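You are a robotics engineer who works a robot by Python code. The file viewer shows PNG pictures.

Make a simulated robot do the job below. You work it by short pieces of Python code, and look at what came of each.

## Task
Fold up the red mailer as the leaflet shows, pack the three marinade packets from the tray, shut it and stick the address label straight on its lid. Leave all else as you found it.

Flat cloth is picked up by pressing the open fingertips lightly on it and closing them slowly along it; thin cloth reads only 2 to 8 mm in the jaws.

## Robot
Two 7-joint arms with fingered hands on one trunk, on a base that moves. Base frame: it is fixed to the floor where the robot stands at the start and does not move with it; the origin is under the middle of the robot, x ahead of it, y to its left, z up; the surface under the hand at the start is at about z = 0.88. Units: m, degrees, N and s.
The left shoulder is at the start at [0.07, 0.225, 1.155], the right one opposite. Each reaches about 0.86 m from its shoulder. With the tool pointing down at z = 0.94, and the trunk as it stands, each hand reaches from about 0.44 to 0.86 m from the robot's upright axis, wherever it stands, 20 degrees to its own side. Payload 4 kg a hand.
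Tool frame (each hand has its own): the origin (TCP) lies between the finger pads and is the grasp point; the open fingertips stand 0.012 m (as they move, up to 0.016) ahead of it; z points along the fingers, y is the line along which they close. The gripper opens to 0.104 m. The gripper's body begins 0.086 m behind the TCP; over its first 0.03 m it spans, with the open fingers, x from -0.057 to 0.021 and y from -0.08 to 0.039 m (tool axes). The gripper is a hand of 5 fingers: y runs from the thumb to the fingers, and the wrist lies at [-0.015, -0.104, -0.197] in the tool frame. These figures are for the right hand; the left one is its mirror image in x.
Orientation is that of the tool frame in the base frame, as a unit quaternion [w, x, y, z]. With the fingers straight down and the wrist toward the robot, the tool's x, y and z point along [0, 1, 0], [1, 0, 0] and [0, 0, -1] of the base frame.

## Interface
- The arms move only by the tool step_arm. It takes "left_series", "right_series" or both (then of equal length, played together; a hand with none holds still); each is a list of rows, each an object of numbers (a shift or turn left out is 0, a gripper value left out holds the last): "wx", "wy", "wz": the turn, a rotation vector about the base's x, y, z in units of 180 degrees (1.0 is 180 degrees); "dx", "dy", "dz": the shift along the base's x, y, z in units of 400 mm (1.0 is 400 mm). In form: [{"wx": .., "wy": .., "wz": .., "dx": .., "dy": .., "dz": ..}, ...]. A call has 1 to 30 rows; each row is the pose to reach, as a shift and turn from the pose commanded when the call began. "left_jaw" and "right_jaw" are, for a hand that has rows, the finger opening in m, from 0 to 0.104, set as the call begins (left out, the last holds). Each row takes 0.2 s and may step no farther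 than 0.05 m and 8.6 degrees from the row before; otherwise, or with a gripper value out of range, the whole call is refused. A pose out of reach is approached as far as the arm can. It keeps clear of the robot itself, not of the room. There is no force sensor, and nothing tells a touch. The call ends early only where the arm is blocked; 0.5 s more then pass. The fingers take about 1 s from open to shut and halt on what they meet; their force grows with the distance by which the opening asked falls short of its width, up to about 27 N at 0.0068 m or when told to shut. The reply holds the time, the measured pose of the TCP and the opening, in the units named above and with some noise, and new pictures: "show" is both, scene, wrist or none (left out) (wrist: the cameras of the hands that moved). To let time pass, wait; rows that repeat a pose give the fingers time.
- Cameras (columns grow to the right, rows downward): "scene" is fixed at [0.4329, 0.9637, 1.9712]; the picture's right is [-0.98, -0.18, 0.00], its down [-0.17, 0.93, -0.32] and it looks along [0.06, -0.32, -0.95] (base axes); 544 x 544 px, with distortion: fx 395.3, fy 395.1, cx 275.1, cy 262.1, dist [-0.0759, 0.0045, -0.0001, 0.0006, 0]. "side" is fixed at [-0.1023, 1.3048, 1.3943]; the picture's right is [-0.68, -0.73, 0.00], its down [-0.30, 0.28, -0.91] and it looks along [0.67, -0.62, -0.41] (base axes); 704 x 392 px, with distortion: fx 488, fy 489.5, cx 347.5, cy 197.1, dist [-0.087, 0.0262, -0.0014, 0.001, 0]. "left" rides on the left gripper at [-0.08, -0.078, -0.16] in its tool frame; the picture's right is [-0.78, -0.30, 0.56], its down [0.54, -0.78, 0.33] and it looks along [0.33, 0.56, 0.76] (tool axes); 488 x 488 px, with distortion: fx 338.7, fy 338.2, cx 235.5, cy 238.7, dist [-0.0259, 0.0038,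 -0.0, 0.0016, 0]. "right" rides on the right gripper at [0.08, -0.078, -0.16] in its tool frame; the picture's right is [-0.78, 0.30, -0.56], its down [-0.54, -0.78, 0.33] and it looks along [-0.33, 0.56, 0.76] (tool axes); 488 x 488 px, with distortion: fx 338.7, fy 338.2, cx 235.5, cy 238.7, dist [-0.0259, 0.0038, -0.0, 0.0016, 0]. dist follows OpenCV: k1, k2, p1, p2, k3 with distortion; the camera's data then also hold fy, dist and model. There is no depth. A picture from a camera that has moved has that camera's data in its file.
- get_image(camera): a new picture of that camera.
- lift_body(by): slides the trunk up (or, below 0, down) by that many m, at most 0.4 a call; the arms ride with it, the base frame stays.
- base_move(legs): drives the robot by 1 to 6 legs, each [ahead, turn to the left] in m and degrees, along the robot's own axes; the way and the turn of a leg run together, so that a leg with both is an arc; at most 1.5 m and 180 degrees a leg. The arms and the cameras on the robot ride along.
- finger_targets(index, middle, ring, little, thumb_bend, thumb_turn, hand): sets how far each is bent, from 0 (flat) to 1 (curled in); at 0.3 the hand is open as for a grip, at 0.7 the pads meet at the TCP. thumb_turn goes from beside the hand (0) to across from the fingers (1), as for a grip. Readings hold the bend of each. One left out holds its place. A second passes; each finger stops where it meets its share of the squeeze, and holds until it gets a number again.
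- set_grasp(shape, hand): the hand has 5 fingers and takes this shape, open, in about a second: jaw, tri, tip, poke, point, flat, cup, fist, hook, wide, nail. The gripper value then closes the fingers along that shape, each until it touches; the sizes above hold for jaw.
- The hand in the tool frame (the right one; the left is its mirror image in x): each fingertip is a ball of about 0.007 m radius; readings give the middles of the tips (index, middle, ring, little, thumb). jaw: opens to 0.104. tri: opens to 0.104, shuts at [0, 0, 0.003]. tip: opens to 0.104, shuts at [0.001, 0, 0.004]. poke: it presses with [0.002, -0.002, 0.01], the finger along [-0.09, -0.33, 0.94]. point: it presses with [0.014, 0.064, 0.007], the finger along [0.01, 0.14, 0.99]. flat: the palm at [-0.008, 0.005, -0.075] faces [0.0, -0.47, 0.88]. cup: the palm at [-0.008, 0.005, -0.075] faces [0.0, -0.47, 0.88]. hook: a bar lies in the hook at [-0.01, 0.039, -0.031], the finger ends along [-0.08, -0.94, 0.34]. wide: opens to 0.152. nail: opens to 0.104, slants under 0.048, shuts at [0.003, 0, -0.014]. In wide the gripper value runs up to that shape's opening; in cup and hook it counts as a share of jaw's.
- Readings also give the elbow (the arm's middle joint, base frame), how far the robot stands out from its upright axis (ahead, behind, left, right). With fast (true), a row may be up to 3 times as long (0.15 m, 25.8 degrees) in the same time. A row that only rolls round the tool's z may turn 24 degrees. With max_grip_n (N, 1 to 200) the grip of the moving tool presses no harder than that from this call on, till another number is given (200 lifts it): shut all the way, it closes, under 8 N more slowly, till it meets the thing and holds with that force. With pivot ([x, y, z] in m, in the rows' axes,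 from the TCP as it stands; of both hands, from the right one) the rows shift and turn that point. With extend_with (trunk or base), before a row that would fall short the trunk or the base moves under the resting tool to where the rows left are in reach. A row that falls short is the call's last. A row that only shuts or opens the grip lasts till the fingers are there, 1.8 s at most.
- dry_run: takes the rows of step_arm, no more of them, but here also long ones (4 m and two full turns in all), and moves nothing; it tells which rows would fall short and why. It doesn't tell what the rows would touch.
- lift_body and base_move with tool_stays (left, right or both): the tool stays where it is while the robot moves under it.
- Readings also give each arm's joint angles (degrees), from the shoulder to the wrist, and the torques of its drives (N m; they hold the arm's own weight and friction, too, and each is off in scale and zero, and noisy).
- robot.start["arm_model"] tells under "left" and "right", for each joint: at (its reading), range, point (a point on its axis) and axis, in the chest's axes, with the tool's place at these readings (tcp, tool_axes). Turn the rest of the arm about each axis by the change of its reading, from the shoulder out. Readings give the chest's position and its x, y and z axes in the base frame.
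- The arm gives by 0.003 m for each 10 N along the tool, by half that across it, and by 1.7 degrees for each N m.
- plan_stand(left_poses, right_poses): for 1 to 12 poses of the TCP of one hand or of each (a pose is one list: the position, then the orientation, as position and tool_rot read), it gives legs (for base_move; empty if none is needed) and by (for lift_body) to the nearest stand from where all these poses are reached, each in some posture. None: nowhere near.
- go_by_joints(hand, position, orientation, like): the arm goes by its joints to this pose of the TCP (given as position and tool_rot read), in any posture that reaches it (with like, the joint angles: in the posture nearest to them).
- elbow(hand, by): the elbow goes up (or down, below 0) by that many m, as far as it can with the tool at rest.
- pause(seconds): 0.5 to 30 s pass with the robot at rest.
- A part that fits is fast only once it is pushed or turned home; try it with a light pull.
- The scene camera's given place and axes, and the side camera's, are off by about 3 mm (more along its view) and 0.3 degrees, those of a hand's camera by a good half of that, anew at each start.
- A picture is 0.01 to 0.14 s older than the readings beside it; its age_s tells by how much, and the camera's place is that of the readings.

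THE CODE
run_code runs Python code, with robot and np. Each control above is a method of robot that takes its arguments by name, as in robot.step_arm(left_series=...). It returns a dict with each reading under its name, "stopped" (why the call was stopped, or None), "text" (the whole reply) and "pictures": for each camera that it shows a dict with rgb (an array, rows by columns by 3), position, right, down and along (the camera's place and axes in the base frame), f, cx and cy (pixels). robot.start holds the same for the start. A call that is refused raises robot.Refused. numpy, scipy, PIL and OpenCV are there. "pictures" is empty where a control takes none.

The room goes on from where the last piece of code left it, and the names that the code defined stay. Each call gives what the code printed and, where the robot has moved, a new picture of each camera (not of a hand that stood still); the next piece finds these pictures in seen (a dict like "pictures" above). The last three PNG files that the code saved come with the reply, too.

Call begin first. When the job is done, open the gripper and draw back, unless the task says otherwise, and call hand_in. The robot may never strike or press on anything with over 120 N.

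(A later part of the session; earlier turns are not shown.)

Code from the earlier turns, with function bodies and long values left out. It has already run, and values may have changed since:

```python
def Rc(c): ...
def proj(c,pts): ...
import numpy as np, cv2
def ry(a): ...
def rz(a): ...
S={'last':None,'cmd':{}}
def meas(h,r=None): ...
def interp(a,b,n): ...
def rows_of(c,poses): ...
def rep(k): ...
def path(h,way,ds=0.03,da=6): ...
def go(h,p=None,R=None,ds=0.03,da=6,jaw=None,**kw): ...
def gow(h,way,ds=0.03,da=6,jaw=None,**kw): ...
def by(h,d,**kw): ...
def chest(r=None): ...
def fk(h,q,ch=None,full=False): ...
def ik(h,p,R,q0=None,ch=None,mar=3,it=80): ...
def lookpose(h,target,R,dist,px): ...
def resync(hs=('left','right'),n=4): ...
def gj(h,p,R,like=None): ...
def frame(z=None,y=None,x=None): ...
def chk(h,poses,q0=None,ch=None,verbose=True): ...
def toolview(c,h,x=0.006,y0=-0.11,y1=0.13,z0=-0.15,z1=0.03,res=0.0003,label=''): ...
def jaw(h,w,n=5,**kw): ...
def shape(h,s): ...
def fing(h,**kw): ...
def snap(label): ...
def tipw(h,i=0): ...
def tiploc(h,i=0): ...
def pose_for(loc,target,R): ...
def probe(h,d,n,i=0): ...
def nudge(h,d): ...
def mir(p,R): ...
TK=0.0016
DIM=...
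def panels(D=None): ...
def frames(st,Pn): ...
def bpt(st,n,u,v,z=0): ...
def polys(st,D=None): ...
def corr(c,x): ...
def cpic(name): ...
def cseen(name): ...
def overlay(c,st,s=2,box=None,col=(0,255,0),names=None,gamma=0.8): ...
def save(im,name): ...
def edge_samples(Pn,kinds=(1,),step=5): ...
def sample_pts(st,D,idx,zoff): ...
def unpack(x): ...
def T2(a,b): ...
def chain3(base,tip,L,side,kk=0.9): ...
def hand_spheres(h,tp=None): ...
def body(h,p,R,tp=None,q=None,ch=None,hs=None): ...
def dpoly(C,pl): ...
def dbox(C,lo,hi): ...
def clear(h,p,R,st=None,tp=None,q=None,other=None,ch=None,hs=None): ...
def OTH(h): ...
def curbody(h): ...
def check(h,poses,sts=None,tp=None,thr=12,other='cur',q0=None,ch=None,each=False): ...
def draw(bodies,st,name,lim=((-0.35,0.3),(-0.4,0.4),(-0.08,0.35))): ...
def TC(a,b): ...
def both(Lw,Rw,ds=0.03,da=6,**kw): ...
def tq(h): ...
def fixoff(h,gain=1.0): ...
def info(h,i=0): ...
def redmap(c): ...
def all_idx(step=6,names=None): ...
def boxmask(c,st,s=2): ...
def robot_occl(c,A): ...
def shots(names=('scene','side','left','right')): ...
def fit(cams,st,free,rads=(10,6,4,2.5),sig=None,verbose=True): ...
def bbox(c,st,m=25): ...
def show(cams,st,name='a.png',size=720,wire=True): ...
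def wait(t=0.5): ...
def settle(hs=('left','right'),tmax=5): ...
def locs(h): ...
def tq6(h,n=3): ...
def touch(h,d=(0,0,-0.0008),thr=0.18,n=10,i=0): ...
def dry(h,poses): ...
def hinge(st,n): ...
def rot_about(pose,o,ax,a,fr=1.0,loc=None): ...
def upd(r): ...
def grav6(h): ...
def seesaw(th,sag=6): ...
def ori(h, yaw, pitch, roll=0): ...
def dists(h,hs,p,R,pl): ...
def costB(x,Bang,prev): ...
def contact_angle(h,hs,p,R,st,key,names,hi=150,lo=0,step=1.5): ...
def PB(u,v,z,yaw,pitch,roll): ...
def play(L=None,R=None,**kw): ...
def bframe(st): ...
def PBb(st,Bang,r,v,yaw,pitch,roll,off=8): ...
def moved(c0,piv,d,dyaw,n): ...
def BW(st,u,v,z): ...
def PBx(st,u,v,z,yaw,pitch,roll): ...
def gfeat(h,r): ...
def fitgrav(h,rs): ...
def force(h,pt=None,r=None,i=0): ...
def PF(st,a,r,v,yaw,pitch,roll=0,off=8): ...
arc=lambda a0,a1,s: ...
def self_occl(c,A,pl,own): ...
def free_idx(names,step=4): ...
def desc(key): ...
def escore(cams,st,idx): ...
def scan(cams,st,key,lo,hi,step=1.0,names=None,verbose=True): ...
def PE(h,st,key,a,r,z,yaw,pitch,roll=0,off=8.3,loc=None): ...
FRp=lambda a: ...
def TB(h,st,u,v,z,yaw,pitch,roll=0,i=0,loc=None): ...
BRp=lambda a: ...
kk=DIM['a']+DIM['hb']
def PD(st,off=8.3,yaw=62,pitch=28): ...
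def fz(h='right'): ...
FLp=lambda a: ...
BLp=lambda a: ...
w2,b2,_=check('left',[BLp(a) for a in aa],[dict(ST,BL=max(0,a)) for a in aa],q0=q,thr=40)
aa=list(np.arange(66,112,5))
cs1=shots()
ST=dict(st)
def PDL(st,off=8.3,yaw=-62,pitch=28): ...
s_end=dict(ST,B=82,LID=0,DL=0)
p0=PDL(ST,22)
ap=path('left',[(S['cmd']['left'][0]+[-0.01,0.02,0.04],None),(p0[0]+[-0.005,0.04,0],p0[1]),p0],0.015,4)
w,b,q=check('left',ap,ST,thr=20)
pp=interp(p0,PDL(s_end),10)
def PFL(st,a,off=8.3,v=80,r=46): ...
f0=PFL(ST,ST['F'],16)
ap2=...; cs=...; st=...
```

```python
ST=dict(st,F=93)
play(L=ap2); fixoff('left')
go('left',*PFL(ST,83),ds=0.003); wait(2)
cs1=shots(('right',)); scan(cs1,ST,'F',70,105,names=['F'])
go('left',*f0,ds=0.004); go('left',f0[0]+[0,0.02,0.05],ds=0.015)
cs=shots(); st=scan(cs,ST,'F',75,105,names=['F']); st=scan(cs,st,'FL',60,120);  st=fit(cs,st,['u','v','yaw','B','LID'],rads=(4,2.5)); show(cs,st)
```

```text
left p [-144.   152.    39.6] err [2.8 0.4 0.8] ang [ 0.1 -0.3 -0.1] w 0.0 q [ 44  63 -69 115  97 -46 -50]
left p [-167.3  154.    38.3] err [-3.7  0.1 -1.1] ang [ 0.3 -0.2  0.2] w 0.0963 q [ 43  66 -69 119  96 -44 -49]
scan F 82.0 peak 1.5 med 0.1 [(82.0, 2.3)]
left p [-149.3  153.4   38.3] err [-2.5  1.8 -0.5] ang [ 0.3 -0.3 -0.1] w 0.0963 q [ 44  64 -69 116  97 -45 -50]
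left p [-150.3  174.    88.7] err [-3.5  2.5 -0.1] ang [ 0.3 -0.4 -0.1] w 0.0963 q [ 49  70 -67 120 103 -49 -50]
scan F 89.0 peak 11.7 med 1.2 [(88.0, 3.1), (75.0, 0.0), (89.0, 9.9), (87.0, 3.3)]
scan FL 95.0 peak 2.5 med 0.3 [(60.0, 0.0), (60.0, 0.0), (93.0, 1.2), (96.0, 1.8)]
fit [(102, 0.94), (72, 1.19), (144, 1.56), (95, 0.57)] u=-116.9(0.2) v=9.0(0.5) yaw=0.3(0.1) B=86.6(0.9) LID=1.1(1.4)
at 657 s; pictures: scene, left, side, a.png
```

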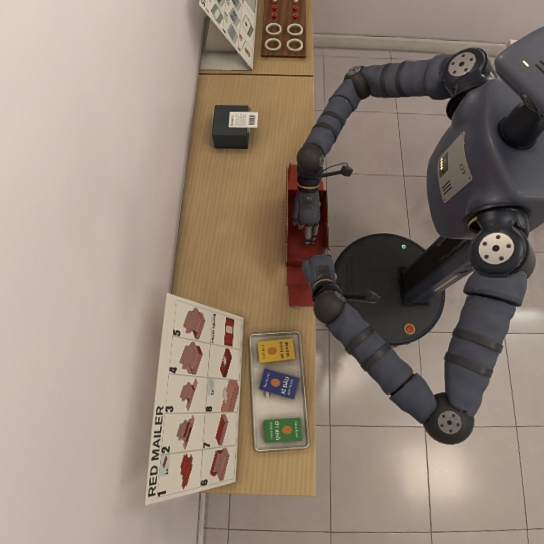

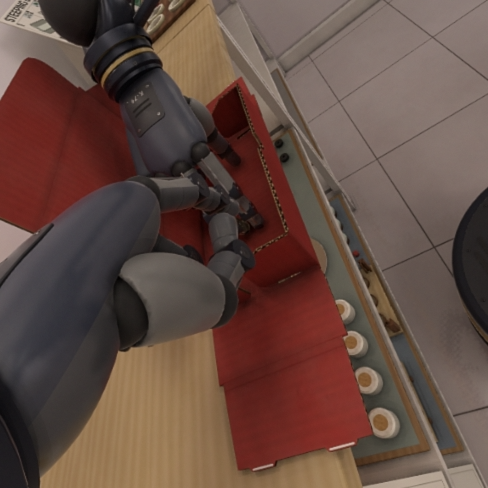

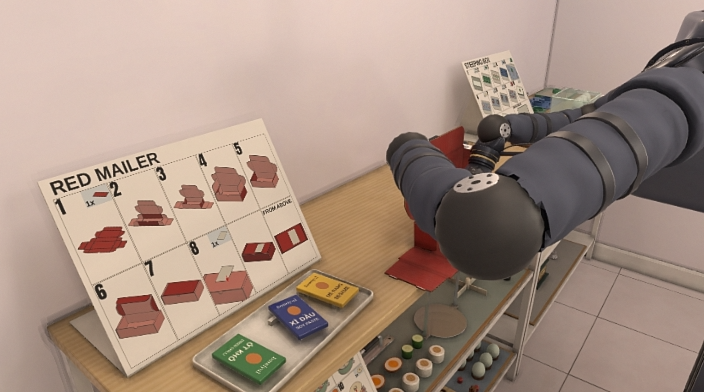

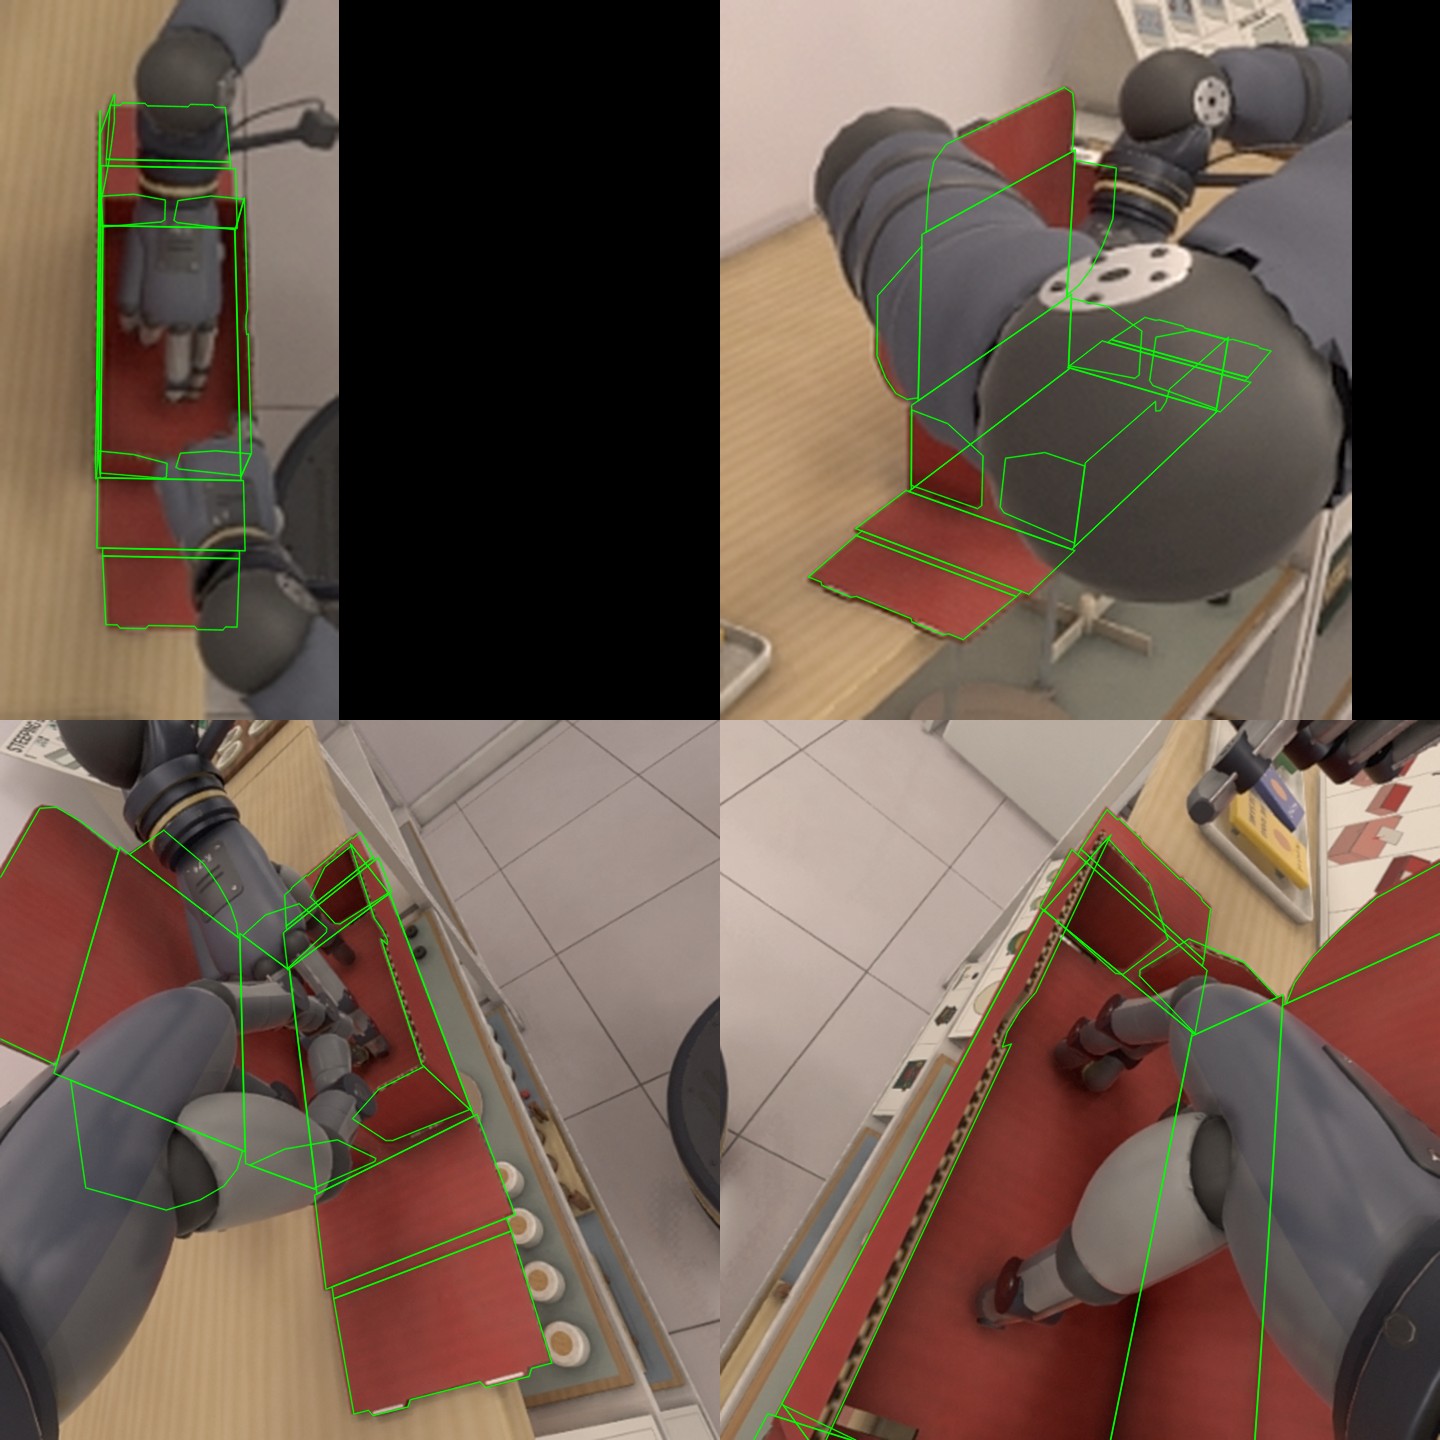

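```python
ST=dict(st,F=88.5,FL=95)
def PS(h,st,panel,u,v,yaw,pitch,roll=0,names=None,gap=0,i=0,hs=None,side=-1,loc=None):
    """tip i at panel point (u,v) on its outer (side=-1) face, backed off along the normal till the hand just touches"""
    hs=hs or hand_spheres(h); R_=rz(st['yaw'])@ori(h,yaw,pitch,roll); lc=tiploc(h,i) if loc is None else loc
    pl=polys(st); Fr=frames(st,panels())[panel]; n=Fr[0][:,2]*side; t0=bpt(st,panel,u,v,0)
    C0=hs[0]@R_.T
    for off in np.arange(0.05,0.006,-0.0005):
        p=pose_for(lc,t0+n*off,R_)
        if min((dpoly(C0+p,pl[k])-hs[1]).min() for k in (names or [panel]))<TK/2: break
    return (pose_for(lc,t0+n*(off+gap/1000),R_),R_)
bb=DIM['b']
def SLp(a):
    f=np.clip((a-25)/45,0,1)
    return PS('left',dict(ST,SL=a),'SL',-49+f*22,bb+48,-25-f*35,50-f*12,names=['SL','PL','IL'])
aa=[-10,-5,0,5,10,15,20,25,30,35,40,45,50,55,60,65,70,75,80,85,90]
pp=[SLp(a) for a in aa]
Rb,tb=bframe(ST)
for a,(p,R) in zip(aa,pp):
    if a%10==0: print(a,np.round(Rb.T@(p+R@tiploc('left',0)-tb)*1000,1))
p0=pp[0]
ap=path('left',[(np.array([-0.21,0.21,0.10]),ori('left',-55,20)),(p0[0]+[-0.04,0.0,0.05],p0[1]),(p0[0]+[-0.03,0,-0.003],p0[1]),p0],0.015,4)
w,b,q=check('left',ap,ST,thr=20)
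check('left',pp,[dict(ST,SL=a) for a in aa],q0=q,thr=20)
dry('left',ap[-28:])
draw([body('left',*pp[2],q=q),body('left',*pp[-1]),curbody('right')],dict(ST,SL=45),'b.png',lim=((-0.5,0.2),(-0.3,0.5),(-0.15,0.3)))
```

```text
-10 [-49.  156.4 -32.1]
0 [-49.  161.8 -22.7]
10 [-49.  165.1 -12.5]
20 [-49. 166.  -1.]
30 [-46.6 164.6  10.3]
40 [-41.7 161.5  20.1]
50 [-36.8 155.   30.4]
60 [-31.9 147.3  38.4]
70 [-27.  138.6  44.3]
80 [-27.  129.5  48.3]
90 [-27.  121.3  50.3]
left ik 0.0002 q [ 11  58 -90 100  80  64 -38] {'table': (13.8, 'iT', 25), 'SL': (6.9, 'i2', 25), 'PL': (10.6, 'i2', 25), 'IL': (13.0, 'i2', 25)}
left ik 0.0001 q [ 43  74 -96 112  36  26  13] {'table': (13.8, 'iT', 0), 'FL': (5.3, 'iT', 20), 'SL': (-0.5, 'i2', 2), 'PL': (-0.5, 'i3', 13), 'IL': (-0.4, 'i2', 9)}
dry: every row is in reach
left fingertips at the last pose, as now bent (base frame): [[0.341, 0.623, 0.847], [0.263, 0.67, 0.831], [0.261, 0.686, 0.833], [0.261, 0.698, 0.835], [0.301, 0.629, 0.841]]
at 657 s; pictures: scene, side, b.png
```

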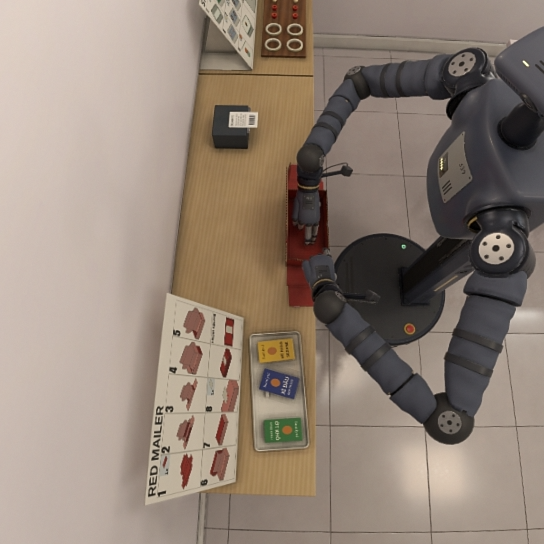

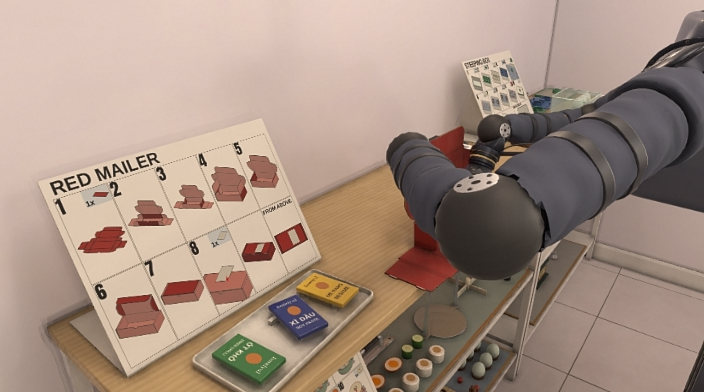

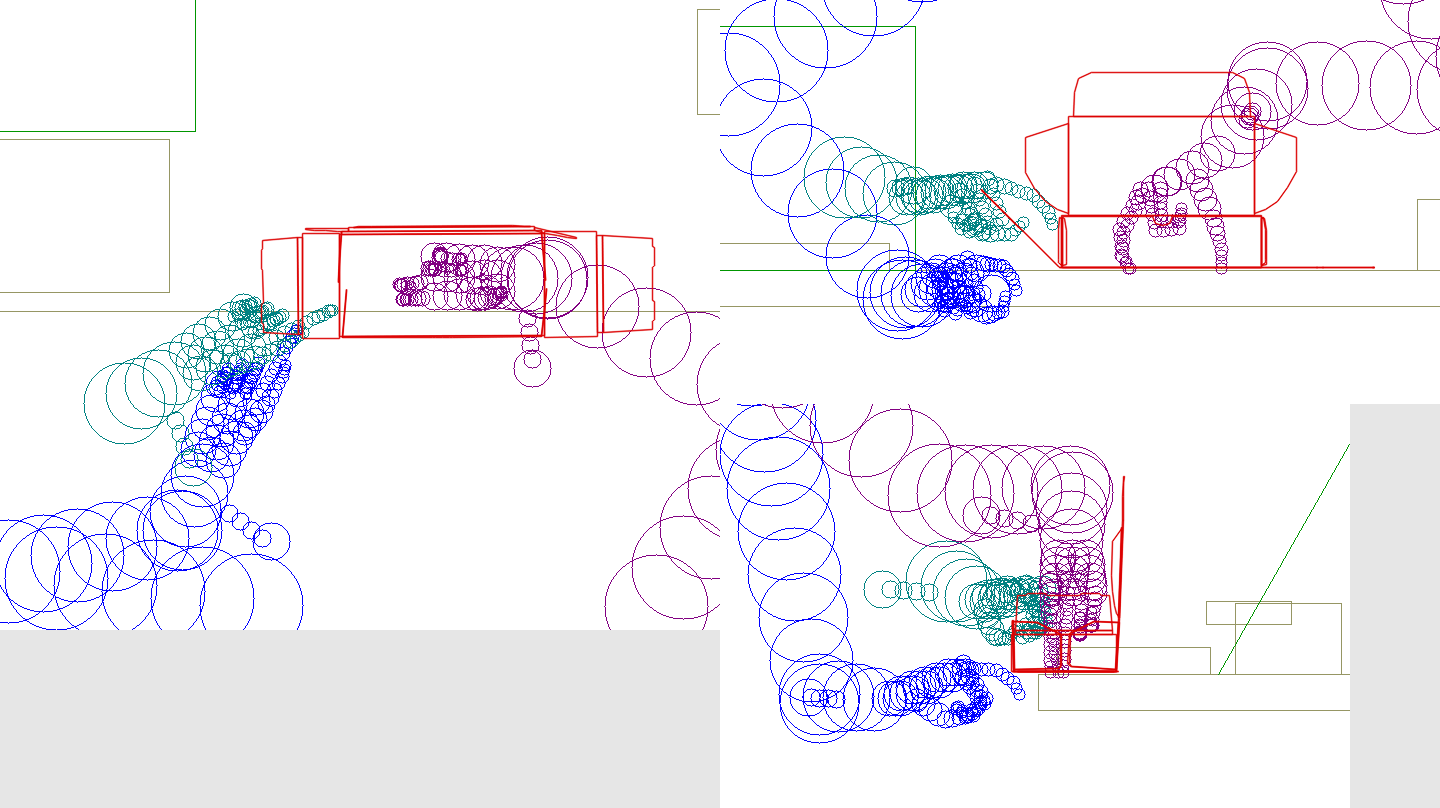

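```python
gow('left',[(np.array([-0.21,0.21,0.10]),ori('left',-55,20)),(np.array([-0.25,0.22,0.04]),ori('left',-35,38))],0.02,4)
fing('left',index=0.0); settle(('left',)); print(locs('left'))
print({k:v for k,v in S['last'].items() if 'left' in k and ('bend' in k or 'finger' in k)})
C,r,nm=hand_spheres('left'); print(np.round(C[:11]*1000))
```

```text
left p [-252.8  221.1   39.3] err [-2.8  1.1 -0.7] ang [ 0.3 -0.1  0.2] w 0.0963 q [ 19  88 -96 132  82  46 -41]
[[-11.6, 96.4, -25.7], [10.1, -7.0, -56.9], [24.7, -9.8, -63.2], [36.8, -11.3, -67.0], [-17.8, 30.7, -27.5]]
{'left_bend': [0.0, 1.0, 1.0, 1.0, 0.99, 0.87], 'left_fingertips': [[-0.0116, 0.0964, -0.0257], [0.0101, -0.007, -0.0569], [0.0247, -0.0098, -0.0632], [0.0368, -0.0113, -0.067], [-0.0178, 0.0307, -0.0275]]}
[[ -7.  35. -78.]
 [ -8.  44. -75.]
 [ -8.  53. -71.]
 [ -9.  61. -68.]
 [ -9.  70. -65.]
 [-10.  79. -62.]
 [-10.  84. -55.]
 [-10.  89. -48.]
 [-11.  95. -41.]
 [-11.  96. -33.]
 [-12.  96. -26.]]
at 664 s; pictures: scene, left, side
```

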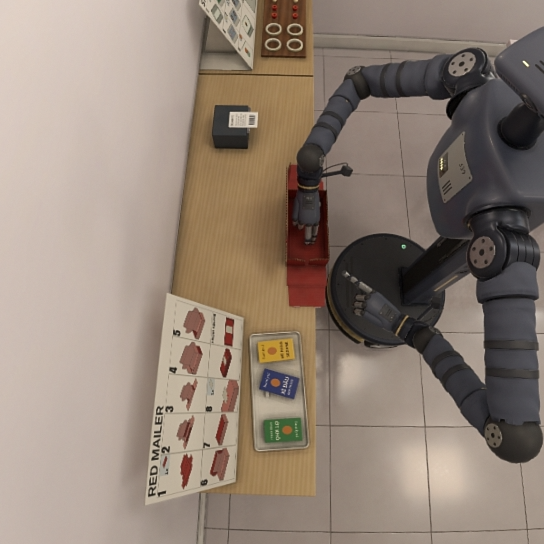

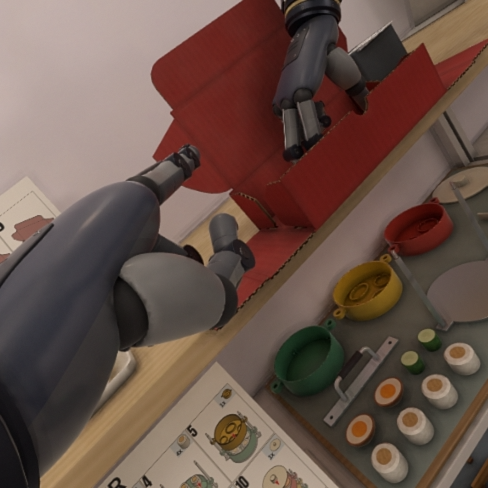

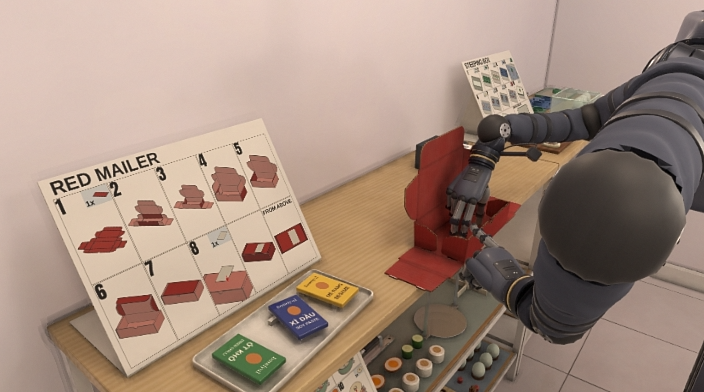

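```python
def handov(c,h,s,box):
    im=overlay(c,None,s,box); C,r,nm=body(h,*meas(h))
    uv=(proj(c,C)+0.5-box[:2])*s; d=(C-c['position'])@Rc(c)[2]
    for k in range(len(C)):
        if nm[k][0] in 'imt' and d[k]>0.05: cv2.circle(im,(int(uv[k,0]),int(uv[k,1])),int(r[k]*c['f']/d[k]*s),(0,255,0) if nm[k][0]=='i' else (255,255,0),1,cv2.LINE_AA)
    return im
cs=shots()
a=handov(cs['left'],'left',4,np.array([90,110,270,290])); b=handov(cs['side'],'left',8,np.array([450,215,540,305]))
a2=overlay(cs['left'],None,4,(90,110,270,290)); b2=overlay(cs['side'],None,8,(450,215,540,305))
save(np.vstack([np.hstack([a,b]),np.hstack([a2,b2])]),'a.png')
```

```text
Traceback (most recent call last):
  File "code101", line 8, in <module>
    a=handov(cs['left'],'left',4,np.array([90,110,270,290])); b=handov(cs['side'],'left',8,np.array([450,215,540,305]))
  File "code101", line 2, in handov
    im=overlay(c,None,s,box); C,r,nm=body(h,*meas(h))
ValueError: The truth value of an array with more than one element is ambiguous. Use a.any() or a.all()
at 664 s; pictures: none, as the robot has not moved
```

```python
a=handov(cs['left'],'left',4,(90,110,270,290)); b=handov(cs['side'],'left',8,(450,215,540,305))
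a2=overlay(cs['left'],None,4,(90,110,270,290)); b2=overlay(cs['side'],None,8,(450,215,540,305))
save(np.vstack([np.hstack([a,b]),np.hstack([a2,b2])]),'a.png')
```

```text
at 664 s; pictures: a.png
```

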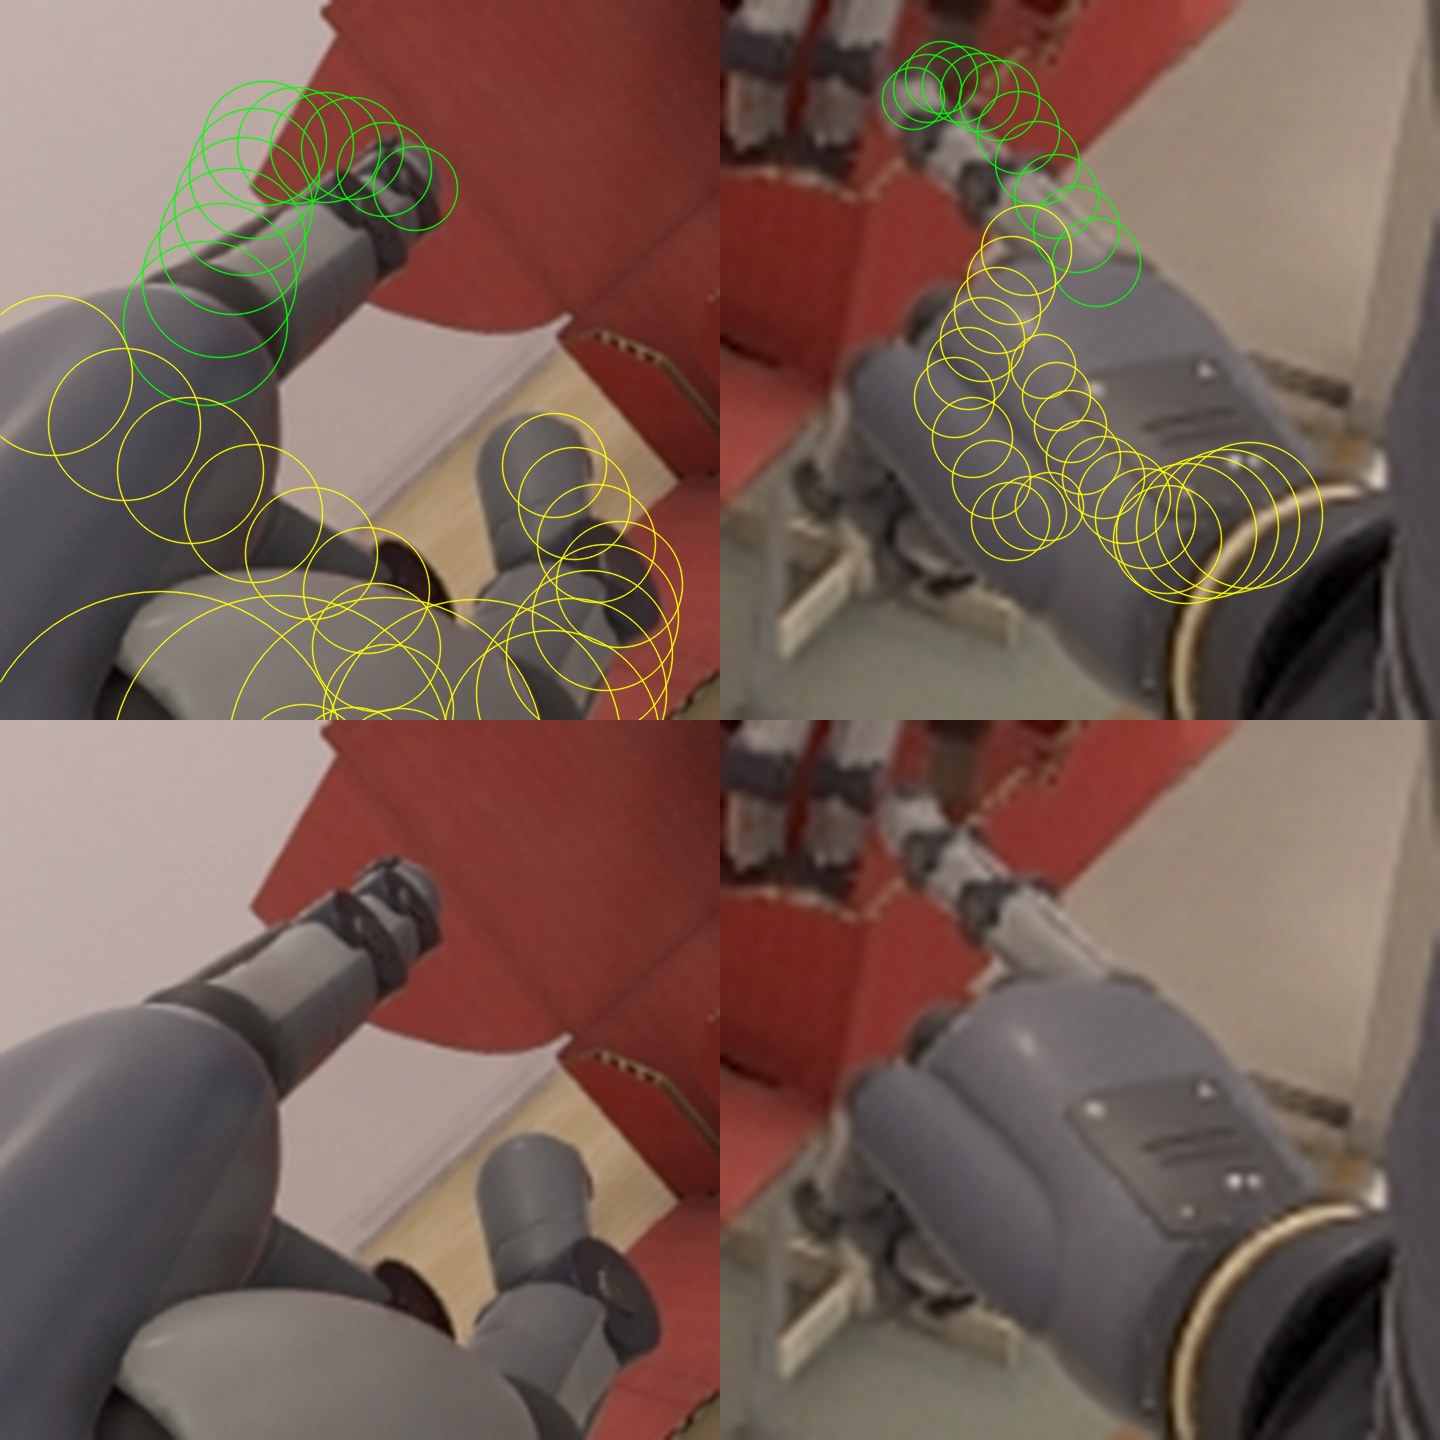

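```python
LNK=np.array([[43,24,14.5],[48.5,28.5,16.5],[44.5,26,15.5],[36,19.5,14.5]])
def SLp(a):
    f=np.clip((a-20)/50,0,1)
    return PS('left',dict(ST,SL=a),'SL',-46+f*24,bb+48,-25-f*30,42-f*18,names=['SL','PL','IL'])
aa=[-10,-5,0,5,10,15,20,25,30,35,40,45,50,55,60,65,70,75,80,85,90]
pp=[SLp(a) for a in aa]
Rb,tb=bframe(ST)
for a,(p,R) in zip(aa,pp):
    if a%10==0: print(a,np.round(Rb.T@(p+R@tiploc('left',0)-tb)*1000,1))
p0=pp[0]
ap=path('left',[(p0[0]+[-0.04,0.01,0.04],p0[1]),(p0[0]+[-0.03,0.005,-0.003],p0[1]),p0],0.015,4)
w,b,q=check('left',ap,ST,thr=20)
w2,b2,q2=check('left',pp,[dict(ST,SL=a) for a in aa],q0=q,thr=20)
dry('left',ap+pp[1:30-len(ap)])
```

```text
-10 [-46.  158.9 -18.3]
0 [-46.  161.8  -9.2]
10 [-46.  162.8   0.8]
20 [-46.  161.9  10.3]
30 [-41.2 159.3  19.4]
40 [-36.4 155.4  27.4]
50 [-31.6 150.4  34.2]
60 [-26.8 144.3  40.1]
70 [-22.  137.2  44.8]
80 [-22.  129.5  48.3]
90 [-22.  121.3  50.3]
left ik 0.0001 q [ 15  60 -96 102  88  60 -41] {'table': (10.8, 'iT', 12), 'SL': (9.0, 'i3', 12), 'PL': (10.8, 'i3', 12), 'IL': (13.8, 'i3', 12)}
left ik 0.0001 q [ 44  77 -97 118  55   9  -5] {'table': (10.8, 'iT', 0), 'FL': (5.8, 'iT', 20), 'SL': (-0.4, 'i3', 4), 'PL': (0.1, 'i3', 8), 'IL': (2.6, 'i2', 9)}
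dry: every row is in reach
left fingertips at the last pose, as now bent (base frame): [[0.371, 0.607, 0.925], [0.312, 0.701, 0.911], [0.319, 0.715, 0.915], [0.327, 0.724, 0.919], [0.324, 0.647, 0.899]]
at 664 s; pictures: scene, side
```

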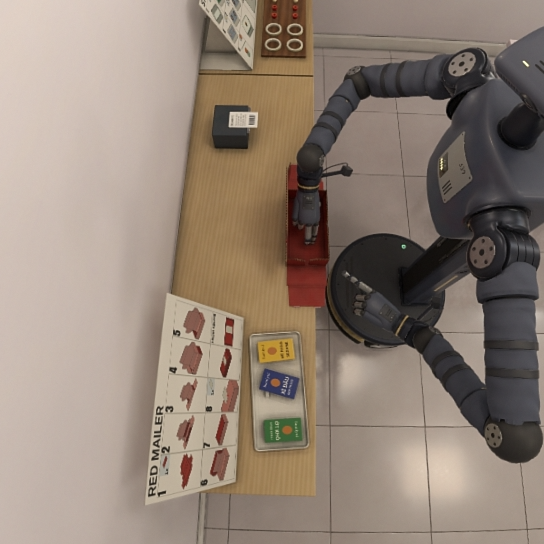

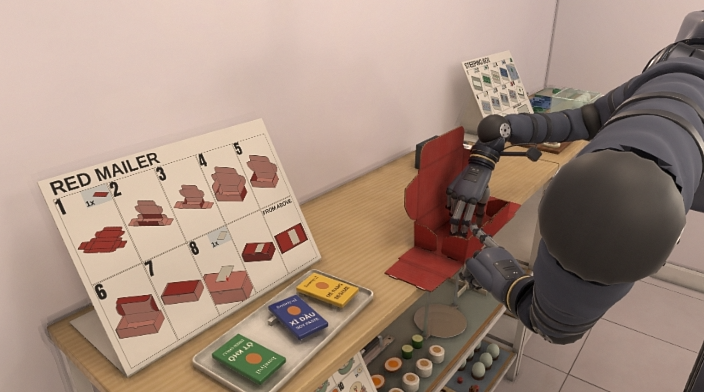

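```python
play(L=ap); fixoff('left')
play(L=pp[1:12]); info('left')
cs=shots(); st=fit(cs,dict(ST,SL=45),['u','v','yaw','SL','IL','z','roll'],rads=(10,6,4,2.5)); show(cs,st)
```

```text
left p [-210.4  200.3 -102.5] err [-2.  -0.6 -0.6] ang [ 0.3 -0.1 -0.1] w 0.0499 q [ 17  60 -99 102  88  61 -42]
left p [-197.2  215.6  -42.9] err [-1.3  2.3  0.2] ang [-0.1 -0.1  0. ] w 0.0438 q [ 28  75 -97 115  83  35 -35]
left tip [-155.   165.    18.1] loc [-12.1  87.6 -15.7] err [-1.3  2.3  0.2] tq [ 6.74  9.48  1.36  4.04 -0.63  0.79 -0.05]
fit [(122, 0.7), (92, 0.96), (68, 0.68), (87, 0.54)] u=-117.3(0.2) v=10.5(0.4) yaw=0.3(0.1) SL=35.7(1.1) IL=-2.2(2.5) z=1.3(0.3) roll=0.2(0.1)
at 669 s; pictures: scene, left, side, a.png
```

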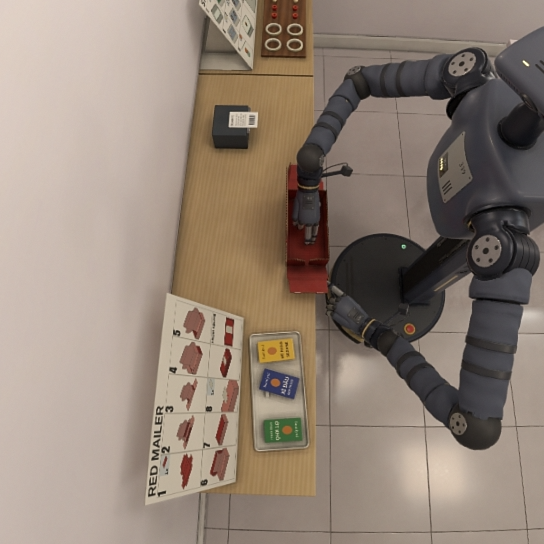

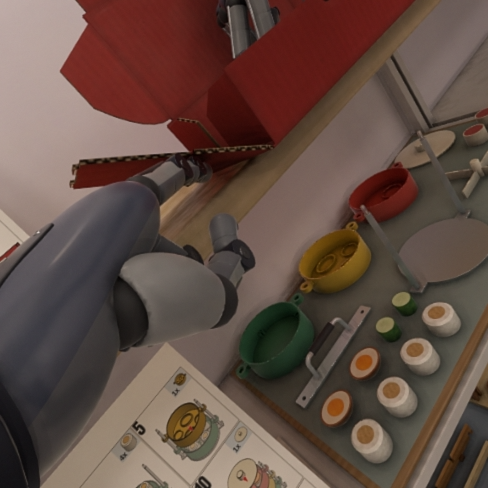

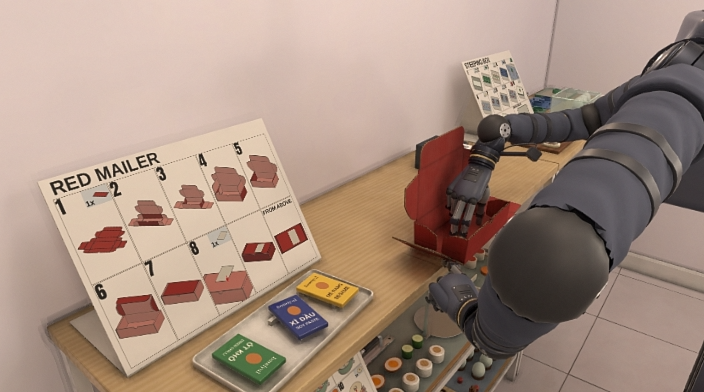

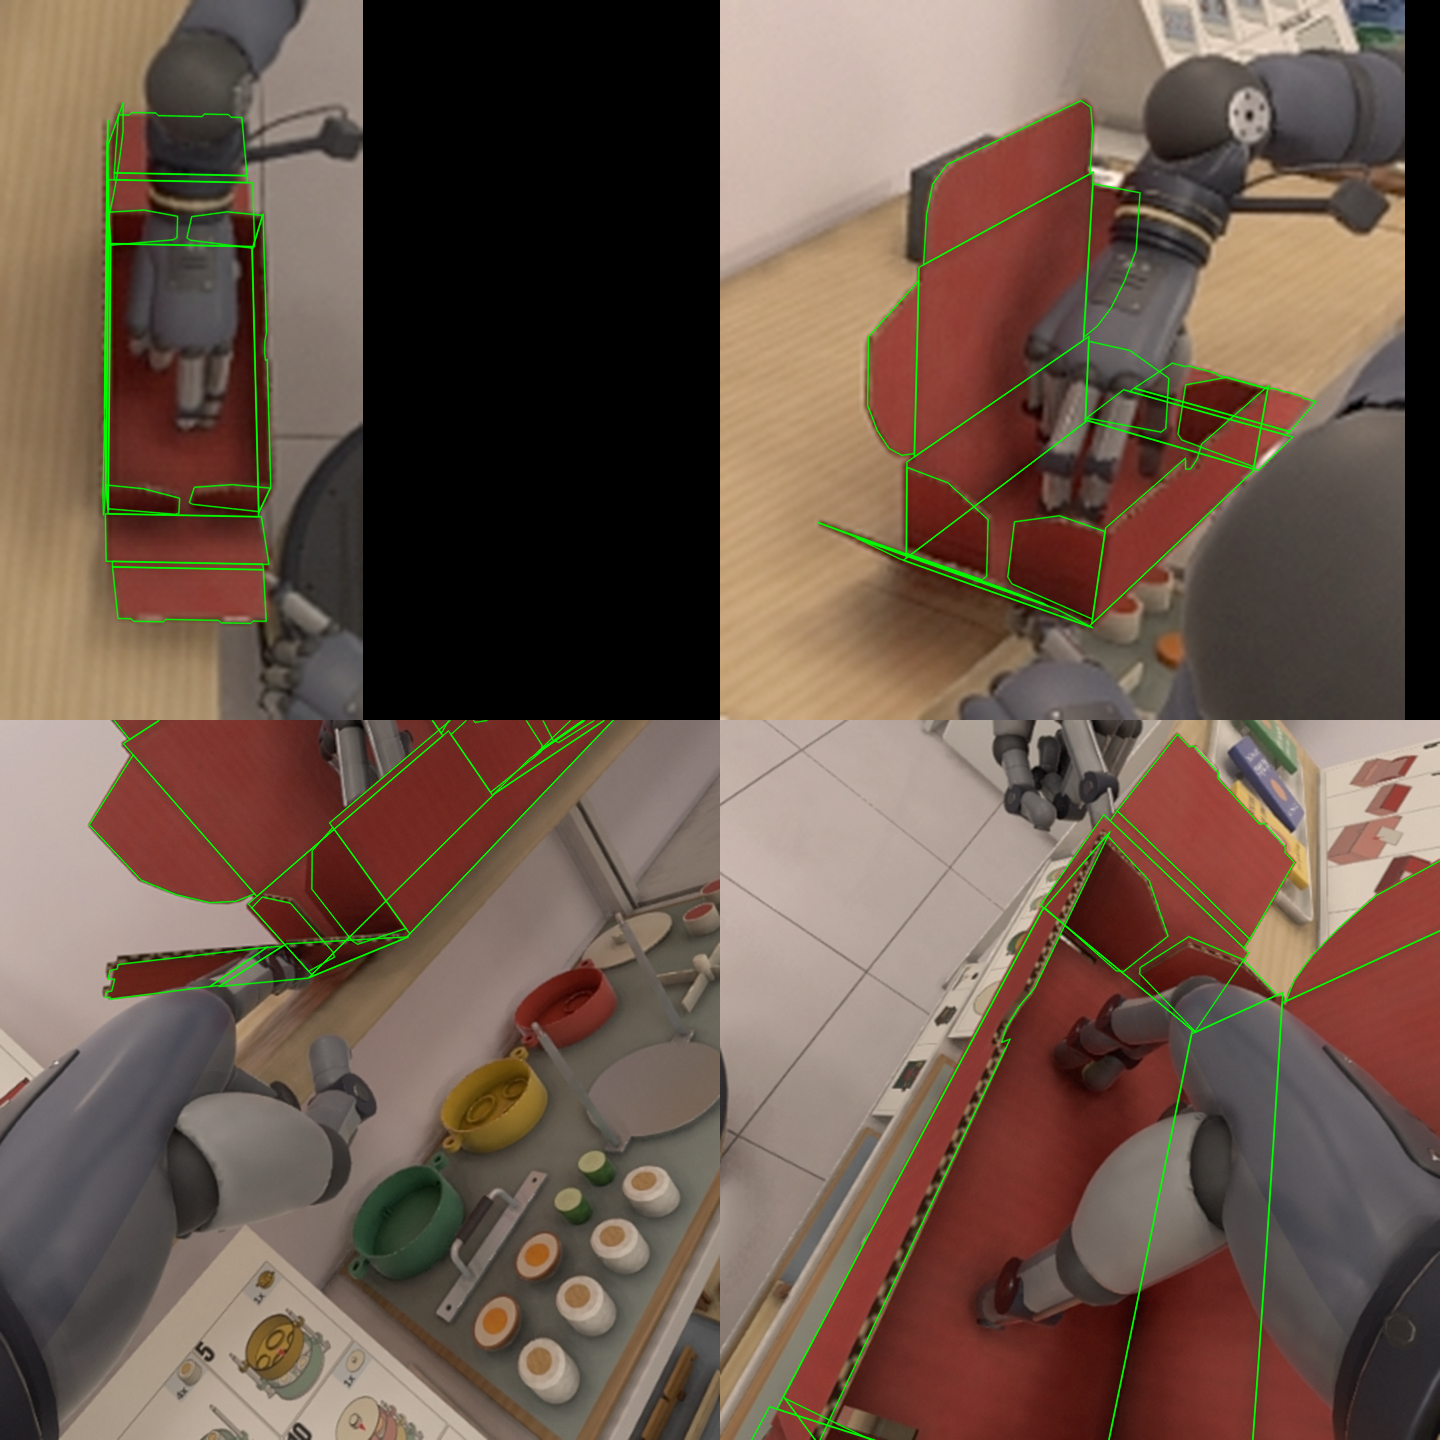

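```python
def SLp2(a):
    f=np.clip((a-36)/40,0,1)
    return PS('left',dict(ST,SL=a),'SL',-38+f*23,bb+47,-40-f*35,33-f*8,names=['SL','PL','IL'])
aa=list(range(40,71,3)); pp=[SLp2(a) for a in aa]
w,b,q=check('left',pp,[dict(ST,SL=a) for a in aa],thr=20)
pth=path('left',pp,0.008,4)
if b['table'][0]>5 and w<0.002:
    play(L=pth); info('left')
    cs=shots(); st=fit(cs,dict(ST,SL=68),['u','v','yaw','SL','IL','B','LID'],rads=(10,6,4,2.5)); show(cs,st)
```

```text
left ik 0.0001 q [  71   72 -121  105   10   27   41] {'table': (16.5, 'r2', 5), 'SL': (-0.3, 'iT', 0), 'PL': (1.9, 'i3', 0), 'IL': (3.6, 'i2', 0)}
left p [-149.8  219.5   -9.5] err [ 0.2  2.4 -0.6] ang [-0.2 -0.2  0.1] w 0.0575 q [  70   73 -120  105    9   27   42]
left tip [-127.2  146.5   65.5] loc [ -4.5 101.7 -33.2] err [ 0.2  2.4 -0.6] tq [10.52  3.92  2.74  2.29  0.53  0.81 -0.21]
fit [(110, 0.77), (46, 0.18), (144, 0.57), (66, 0.73)] u=-116.7(0.2) v=9.9(0.6) yaw=0.4(0.1) SL=82.0(2.3) IL=-15.2(2.9) B=88.3(1.1) LID=-0.3(1.5)
at 672 s; pictures: scene, left, side, a.png
```

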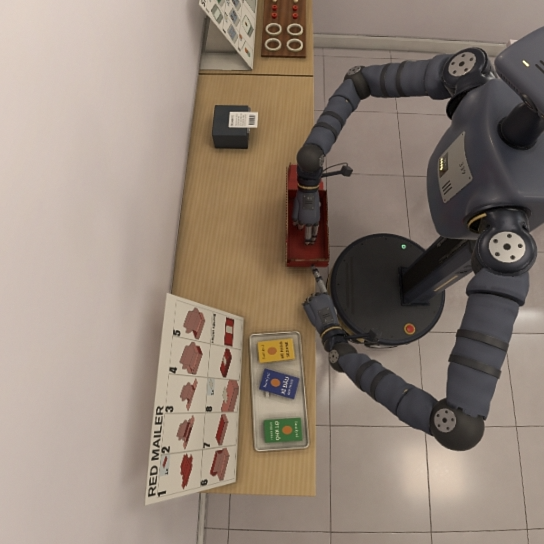

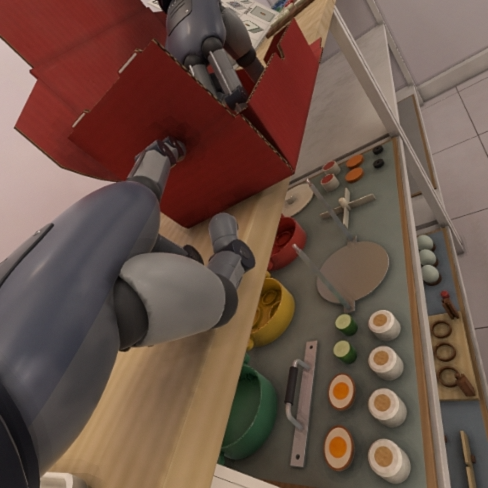

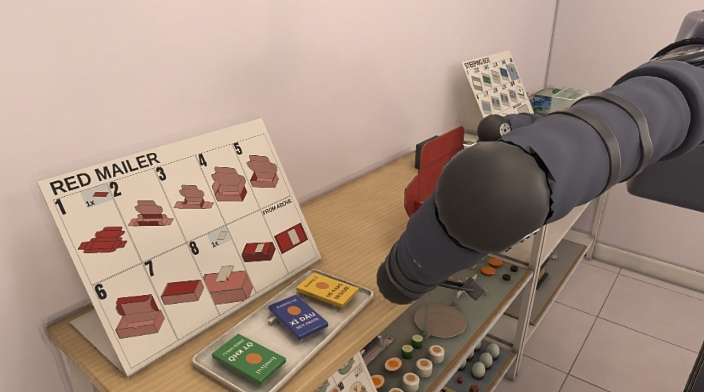

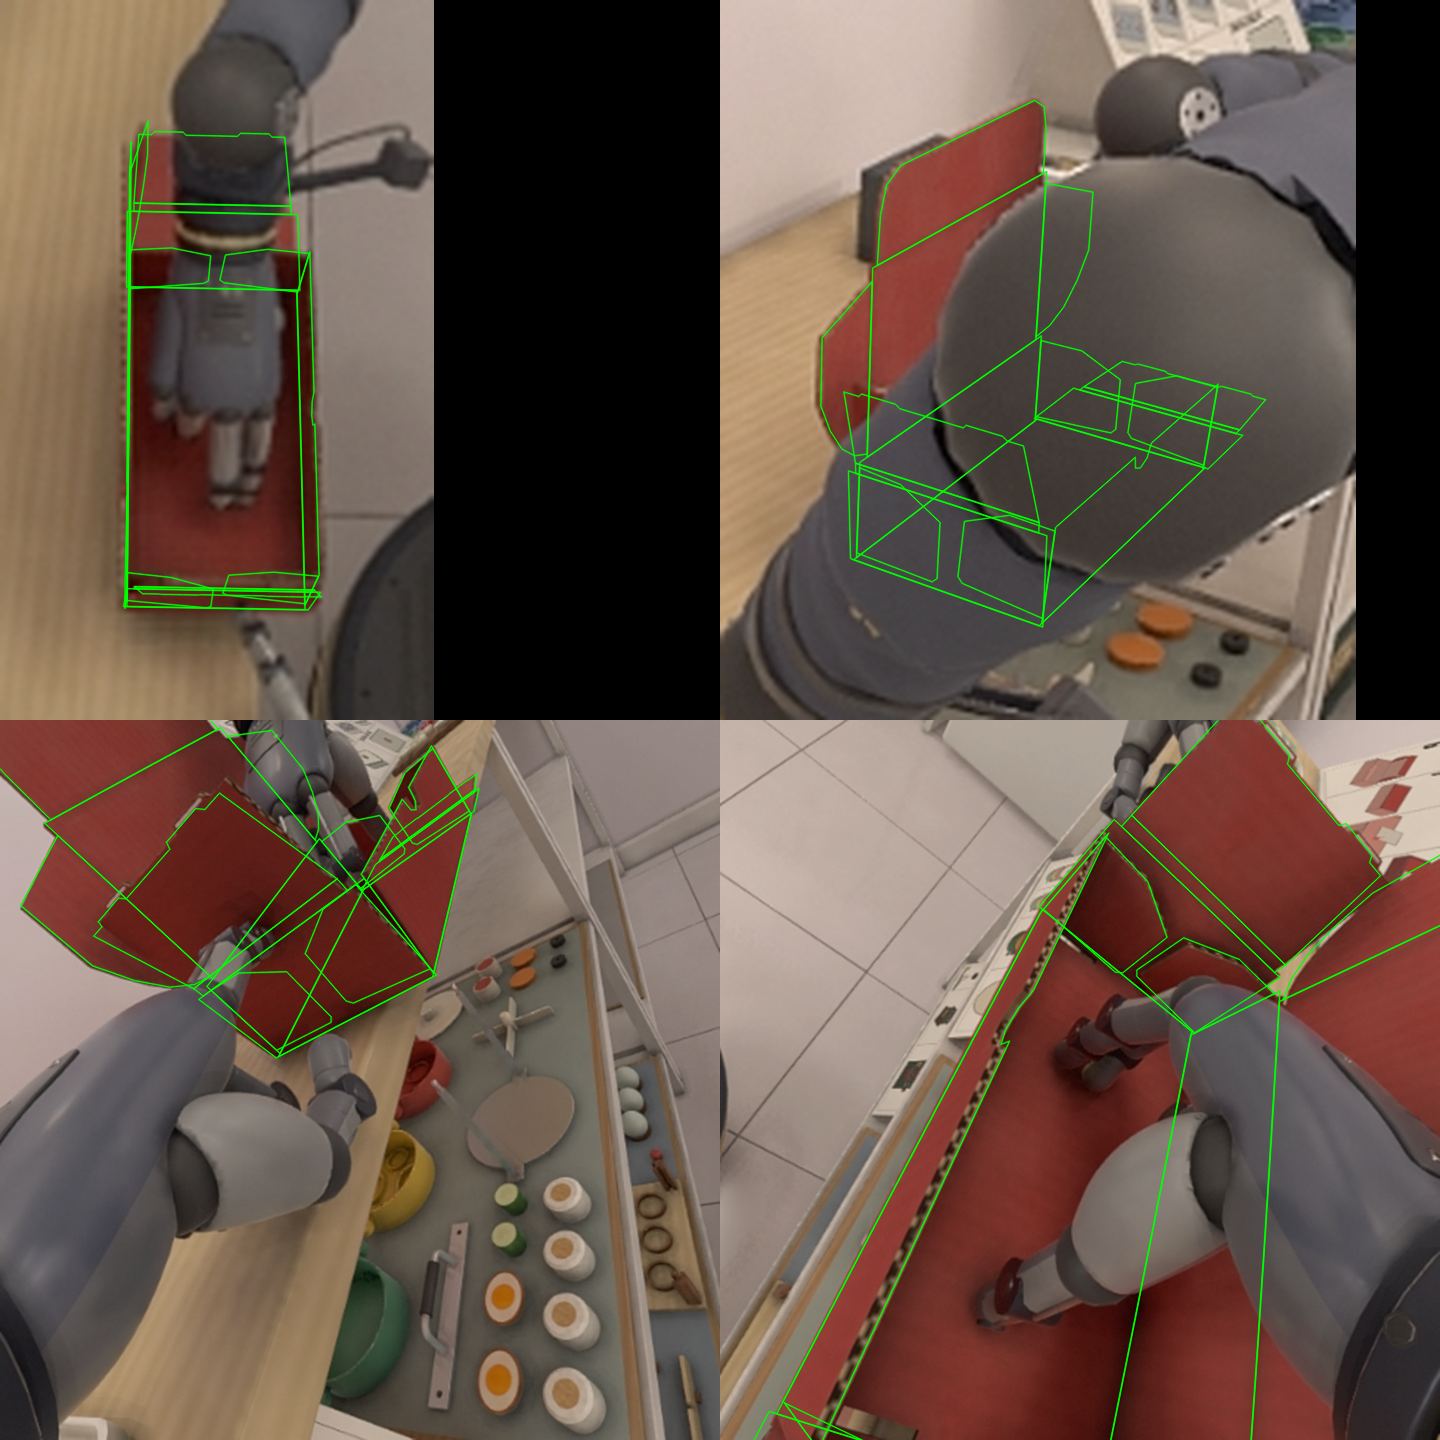

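```python
by('left',(0,-0.016,-0.003),ds=0.003); info('left'); wait(8); info('left')
cs=shots(); st=fit(cs,dict(ST,SL=89,IL=0),['u','v','yaw','SL','IL','B','LID'],rads=(8,6,4,2.5)); show(cs,st)
```

```text
left p [-148.9  206.1  -12.3] err [ 1.1  5.1 -0.4] ang [-0.   0.3  1. ] w 0.0563 q [  68   71 -118  106   11   24   40]
left tip [-131.4  130.    60. ] loc [-12.1 101.2 -30.8] err [ 1.1  5.1 -0.4] tq [ 9.66  2.86  2.32  5.03 -0.32  1.58 -0.6 ]
left tip [-134.3  129.5   62.3] loc [-12.2  97.1 -26.5] err [0.3 1.3 5.4] tq [ 7.41  4.19  0.2   1.26 -0.93 -0.33 -0.55]
fit [(114, 0.82), (48, 0.23), (149, 0.53), (31, 1.51)] u=-116.7(0.3) v=11.1(0.6) yaw=1.6(0.2) SL=82.3(3.1) IL=26.8(4.1) B=89.0(1.4) LID=-0.5(2.0)
at 682 s; pictures: scene, left, side, a.png
```

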